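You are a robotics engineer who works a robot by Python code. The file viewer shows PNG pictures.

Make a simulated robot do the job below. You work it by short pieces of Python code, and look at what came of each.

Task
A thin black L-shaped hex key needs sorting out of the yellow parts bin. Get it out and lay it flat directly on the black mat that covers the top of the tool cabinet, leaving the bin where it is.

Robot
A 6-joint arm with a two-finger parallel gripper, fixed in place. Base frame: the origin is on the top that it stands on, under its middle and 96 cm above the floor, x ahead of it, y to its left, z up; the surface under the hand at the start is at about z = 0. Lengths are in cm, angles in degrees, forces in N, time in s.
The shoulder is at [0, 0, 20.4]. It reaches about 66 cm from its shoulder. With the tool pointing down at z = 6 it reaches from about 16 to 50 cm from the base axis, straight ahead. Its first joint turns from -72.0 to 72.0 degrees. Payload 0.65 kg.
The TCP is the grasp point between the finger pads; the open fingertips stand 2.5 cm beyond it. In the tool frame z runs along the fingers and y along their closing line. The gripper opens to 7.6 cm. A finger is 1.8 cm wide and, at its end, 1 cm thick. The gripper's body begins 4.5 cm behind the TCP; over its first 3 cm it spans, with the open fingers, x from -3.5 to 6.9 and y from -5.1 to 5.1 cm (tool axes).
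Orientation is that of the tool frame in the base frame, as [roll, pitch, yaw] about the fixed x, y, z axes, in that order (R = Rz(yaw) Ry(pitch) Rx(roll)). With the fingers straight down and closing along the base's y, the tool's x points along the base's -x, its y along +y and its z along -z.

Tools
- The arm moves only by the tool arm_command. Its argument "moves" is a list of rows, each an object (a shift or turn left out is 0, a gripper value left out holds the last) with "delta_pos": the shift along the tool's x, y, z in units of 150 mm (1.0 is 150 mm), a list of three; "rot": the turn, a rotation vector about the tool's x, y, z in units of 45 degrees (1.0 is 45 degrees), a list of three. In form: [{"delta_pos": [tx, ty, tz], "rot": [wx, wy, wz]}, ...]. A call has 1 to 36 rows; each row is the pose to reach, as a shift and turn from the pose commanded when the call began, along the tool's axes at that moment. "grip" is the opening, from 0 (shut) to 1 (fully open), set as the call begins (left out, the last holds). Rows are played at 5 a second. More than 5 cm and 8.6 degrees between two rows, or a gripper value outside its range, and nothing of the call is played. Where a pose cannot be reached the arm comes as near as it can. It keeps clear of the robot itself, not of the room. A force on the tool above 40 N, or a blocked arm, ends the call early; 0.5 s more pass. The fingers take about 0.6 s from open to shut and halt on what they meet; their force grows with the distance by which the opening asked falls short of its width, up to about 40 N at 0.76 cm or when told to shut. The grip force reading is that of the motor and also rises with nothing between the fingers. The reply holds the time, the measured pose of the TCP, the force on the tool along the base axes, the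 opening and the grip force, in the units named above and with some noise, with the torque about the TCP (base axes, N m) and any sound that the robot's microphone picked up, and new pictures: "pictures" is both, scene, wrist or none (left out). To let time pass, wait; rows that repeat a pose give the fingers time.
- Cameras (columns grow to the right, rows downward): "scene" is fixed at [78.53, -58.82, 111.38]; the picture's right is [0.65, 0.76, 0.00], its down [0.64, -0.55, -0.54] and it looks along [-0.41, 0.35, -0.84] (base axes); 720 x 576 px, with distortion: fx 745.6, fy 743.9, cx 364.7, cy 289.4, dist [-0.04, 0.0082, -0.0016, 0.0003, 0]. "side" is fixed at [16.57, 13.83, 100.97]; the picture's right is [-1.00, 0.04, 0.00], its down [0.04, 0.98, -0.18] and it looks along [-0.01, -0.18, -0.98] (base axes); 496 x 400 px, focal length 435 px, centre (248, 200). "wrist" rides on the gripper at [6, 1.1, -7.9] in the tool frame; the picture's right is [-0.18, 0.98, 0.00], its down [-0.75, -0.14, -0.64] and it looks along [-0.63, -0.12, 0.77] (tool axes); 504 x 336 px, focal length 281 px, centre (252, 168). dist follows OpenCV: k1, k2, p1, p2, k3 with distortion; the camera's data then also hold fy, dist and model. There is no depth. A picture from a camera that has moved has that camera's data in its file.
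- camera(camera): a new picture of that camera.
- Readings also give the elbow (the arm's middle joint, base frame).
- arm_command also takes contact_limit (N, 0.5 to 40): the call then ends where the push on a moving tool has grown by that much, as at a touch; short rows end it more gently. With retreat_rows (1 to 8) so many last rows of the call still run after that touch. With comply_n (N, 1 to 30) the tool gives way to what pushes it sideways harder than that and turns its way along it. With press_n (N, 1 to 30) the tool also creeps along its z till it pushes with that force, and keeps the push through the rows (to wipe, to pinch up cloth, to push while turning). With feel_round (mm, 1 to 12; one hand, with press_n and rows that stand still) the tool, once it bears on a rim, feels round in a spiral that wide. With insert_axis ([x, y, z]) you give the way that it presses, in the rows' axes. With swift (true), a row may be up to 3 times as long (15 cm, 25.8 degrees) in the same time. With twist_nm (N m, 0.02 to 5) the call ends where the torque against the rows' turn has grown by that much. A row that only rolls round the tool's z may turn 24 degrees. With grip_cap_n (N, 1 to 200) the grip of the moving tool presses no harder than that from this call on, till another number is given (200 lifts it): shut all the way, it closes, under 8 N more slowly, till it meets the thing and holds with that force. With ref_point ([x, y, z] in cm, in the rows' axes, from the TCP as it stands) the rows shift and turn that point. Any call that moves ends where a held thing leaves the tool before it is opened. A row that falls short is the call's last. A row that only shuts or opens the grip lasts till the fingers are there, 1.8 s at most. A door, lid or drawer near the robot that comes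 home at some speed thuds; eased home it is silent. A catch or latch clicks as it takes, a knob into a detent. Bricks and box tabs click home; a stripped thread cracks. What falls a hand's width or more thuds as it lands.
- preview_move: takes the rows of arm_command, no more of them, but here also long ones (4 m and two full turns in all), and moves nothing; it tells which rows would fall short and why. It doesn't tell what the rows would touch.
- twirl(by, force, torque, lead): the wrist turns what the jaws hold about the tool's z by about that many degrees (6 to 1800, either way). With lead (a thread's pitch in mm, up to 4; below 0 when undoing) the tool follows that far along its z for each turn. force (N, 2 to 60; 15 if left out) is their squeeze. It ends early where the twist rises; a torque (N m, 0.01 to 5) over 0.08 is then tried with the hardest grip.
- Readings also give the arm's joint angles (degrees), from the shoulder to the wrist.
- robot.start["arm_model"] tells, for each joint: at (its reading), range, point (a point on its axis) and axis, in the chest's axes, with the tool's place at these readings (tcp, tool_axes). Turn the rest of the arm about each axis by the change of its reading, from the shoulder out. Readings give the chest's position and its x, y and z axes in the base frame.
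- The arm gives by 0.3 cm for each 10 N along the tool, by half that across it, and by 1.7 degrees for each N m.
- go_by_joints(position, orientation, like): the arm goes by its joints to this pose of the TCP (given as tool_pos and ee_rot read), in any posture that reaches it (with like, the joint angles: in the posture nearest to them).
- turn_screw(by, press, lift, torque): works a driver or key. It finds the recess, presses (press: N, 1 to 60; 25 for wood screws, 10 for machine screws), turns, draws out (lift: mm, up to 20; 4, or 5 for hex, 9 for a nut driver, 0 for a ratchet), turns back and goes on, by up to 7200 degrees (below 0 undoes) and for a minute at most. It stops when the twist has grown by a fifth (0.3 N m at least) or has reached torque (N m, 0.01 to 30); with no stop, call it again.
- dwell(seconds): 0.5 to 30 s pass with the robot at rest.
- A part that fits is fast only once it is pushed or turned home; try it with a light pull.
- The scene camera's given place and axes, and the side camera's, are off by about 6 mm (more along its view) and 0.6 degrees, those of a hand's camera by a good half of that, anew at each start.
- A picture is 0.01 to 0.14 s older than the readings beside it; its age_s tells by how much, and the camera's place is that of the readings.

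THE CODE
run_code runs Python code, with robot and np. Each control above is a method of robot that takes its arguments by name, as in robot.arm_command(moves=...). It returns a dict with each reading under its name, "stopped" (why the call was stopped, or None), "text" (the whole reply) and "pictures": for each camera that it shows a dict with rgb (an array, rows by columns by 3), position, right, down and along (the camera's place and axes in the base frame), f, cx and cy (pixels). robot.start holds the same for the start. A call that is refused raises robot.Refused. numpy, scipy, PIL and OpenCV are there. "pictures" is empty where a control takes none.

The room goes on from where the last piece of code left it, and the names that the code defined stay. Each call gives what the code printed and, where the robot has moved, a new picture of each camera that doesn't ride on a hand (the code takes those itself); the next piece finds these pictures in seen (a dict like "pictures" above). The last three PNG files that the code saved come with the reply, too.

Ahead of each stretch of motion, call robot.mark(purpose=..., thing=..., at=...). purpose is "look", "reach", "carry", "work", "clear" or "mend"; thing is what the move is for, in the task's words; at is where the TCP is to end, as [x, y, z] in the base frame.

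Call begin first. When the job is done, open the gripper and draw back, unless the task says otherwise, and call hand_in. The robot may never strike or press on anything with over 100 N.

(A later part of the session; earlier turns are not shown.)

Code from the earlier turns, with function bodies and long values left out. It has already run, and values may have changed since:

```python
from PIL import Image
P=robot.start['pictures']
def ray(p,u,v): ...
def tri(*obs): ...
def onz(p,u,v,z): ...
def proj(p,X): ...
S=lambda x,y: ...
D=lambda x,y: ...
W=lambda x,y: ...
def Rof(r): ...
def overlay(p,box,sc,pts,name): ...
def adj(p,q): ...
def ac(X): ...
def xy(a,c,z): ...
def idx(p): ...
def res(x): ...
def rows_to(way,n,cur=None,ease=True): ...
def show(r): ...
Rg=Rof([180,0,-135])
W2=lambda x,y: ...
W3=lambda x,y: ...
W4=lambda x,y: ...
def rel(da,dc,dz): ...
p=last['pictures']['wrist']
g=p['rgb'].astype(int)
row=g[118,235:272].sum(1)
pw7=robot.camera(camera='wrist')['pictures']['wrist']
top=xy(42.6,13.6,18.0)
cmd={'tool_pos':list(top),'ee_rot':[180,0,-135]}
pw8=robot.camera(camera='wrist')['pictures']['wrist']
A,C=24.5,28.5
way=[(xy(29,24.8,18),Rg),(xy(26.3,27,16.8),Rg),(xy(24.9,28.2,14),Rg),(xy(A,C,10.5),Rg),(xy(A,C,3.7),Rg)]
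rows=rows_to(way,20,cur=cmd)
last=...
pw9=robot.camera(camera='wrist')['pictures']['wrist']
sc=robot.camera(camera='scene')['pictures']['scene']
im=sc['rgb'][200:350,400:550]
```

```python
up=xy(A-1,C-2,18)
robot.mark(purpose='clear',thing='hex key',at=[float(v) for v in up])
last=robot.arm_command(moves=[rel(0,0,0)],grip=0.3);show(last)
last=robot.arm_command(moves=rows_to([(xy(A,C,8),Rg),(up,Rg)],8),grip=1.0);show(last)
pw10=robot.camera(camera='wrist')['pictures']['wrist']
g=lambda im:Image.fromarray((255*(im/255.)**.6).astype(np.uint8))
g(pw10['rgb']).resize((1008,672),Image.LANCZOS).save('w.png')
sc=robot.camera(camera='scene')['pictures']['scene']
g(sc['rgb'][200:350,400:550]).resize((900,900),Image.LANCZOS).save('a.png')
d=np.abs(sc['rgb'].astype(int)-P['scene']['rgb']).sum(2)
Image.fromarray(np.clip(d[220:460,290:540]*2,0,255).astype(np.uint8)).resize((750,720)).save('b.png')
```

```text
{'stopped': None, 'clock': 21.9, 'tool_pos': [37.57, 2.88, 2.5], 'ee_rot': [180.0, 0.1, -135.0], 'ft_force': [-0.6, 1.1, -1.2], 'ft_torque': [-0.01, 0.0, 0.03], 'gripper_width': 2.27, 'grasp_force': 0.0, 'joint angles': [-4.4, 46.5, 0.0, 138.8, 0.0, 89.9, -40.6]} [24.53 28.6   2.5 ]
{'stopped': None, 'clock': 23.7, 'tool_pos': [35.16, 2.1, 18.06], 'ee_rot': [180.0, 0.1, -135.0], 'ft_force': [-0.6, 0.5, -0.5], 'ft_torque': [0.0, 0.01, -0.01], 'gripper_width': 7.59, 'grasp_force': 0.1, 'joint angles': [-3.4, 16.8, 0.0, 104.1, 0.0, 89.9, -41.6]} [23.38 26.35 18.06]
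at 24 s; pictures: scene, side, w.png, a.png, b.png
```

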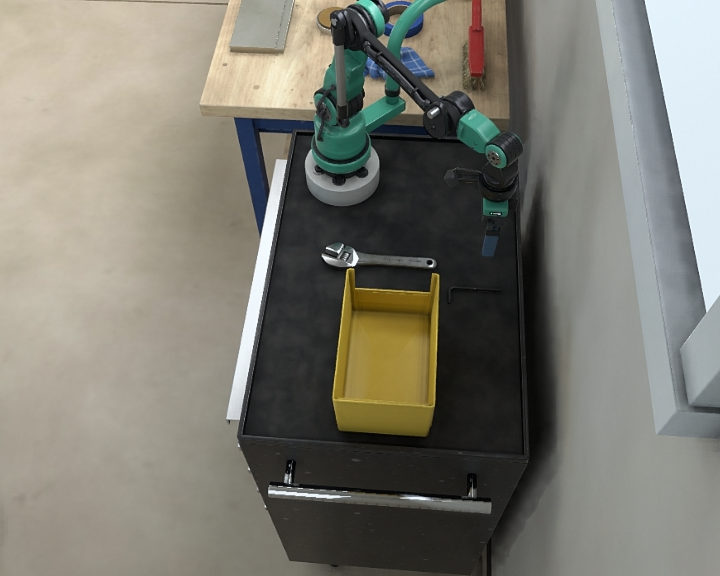

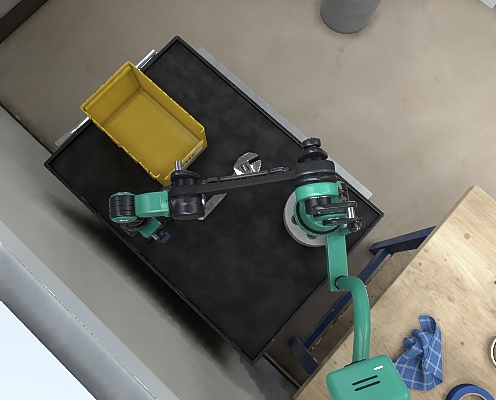

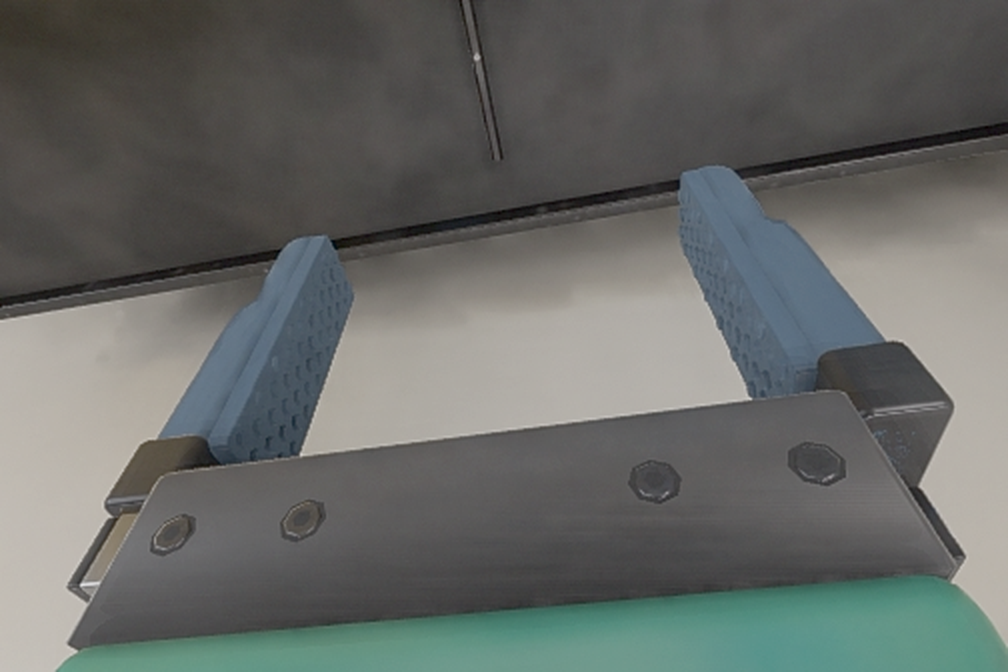

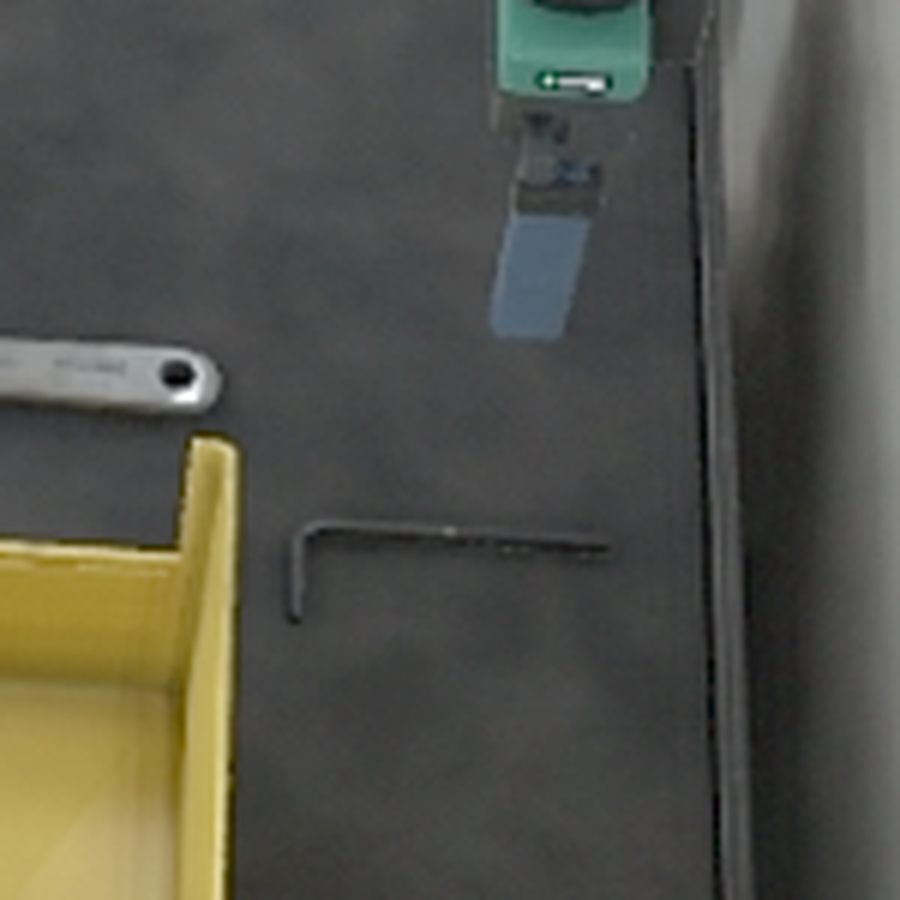

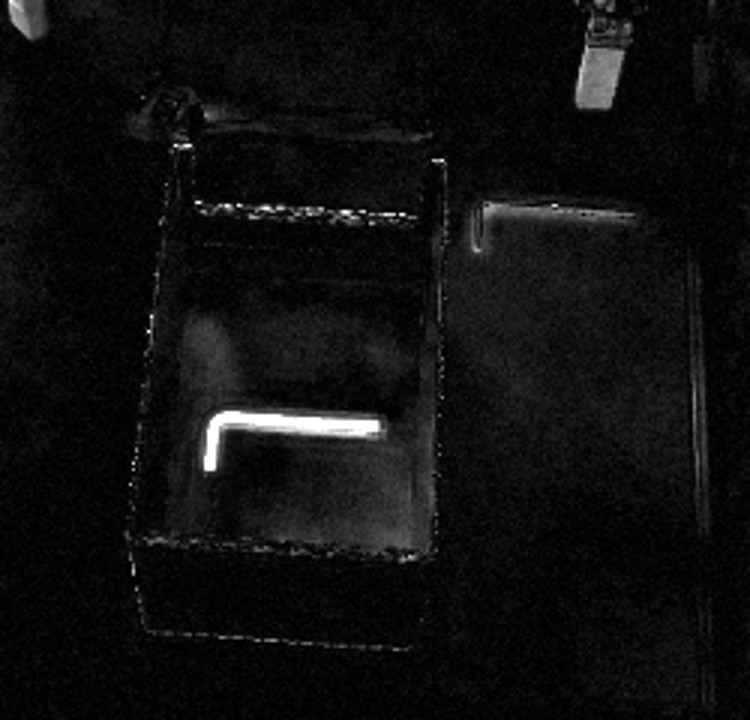

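Request:
hand_in()

```text
Handed in.
```

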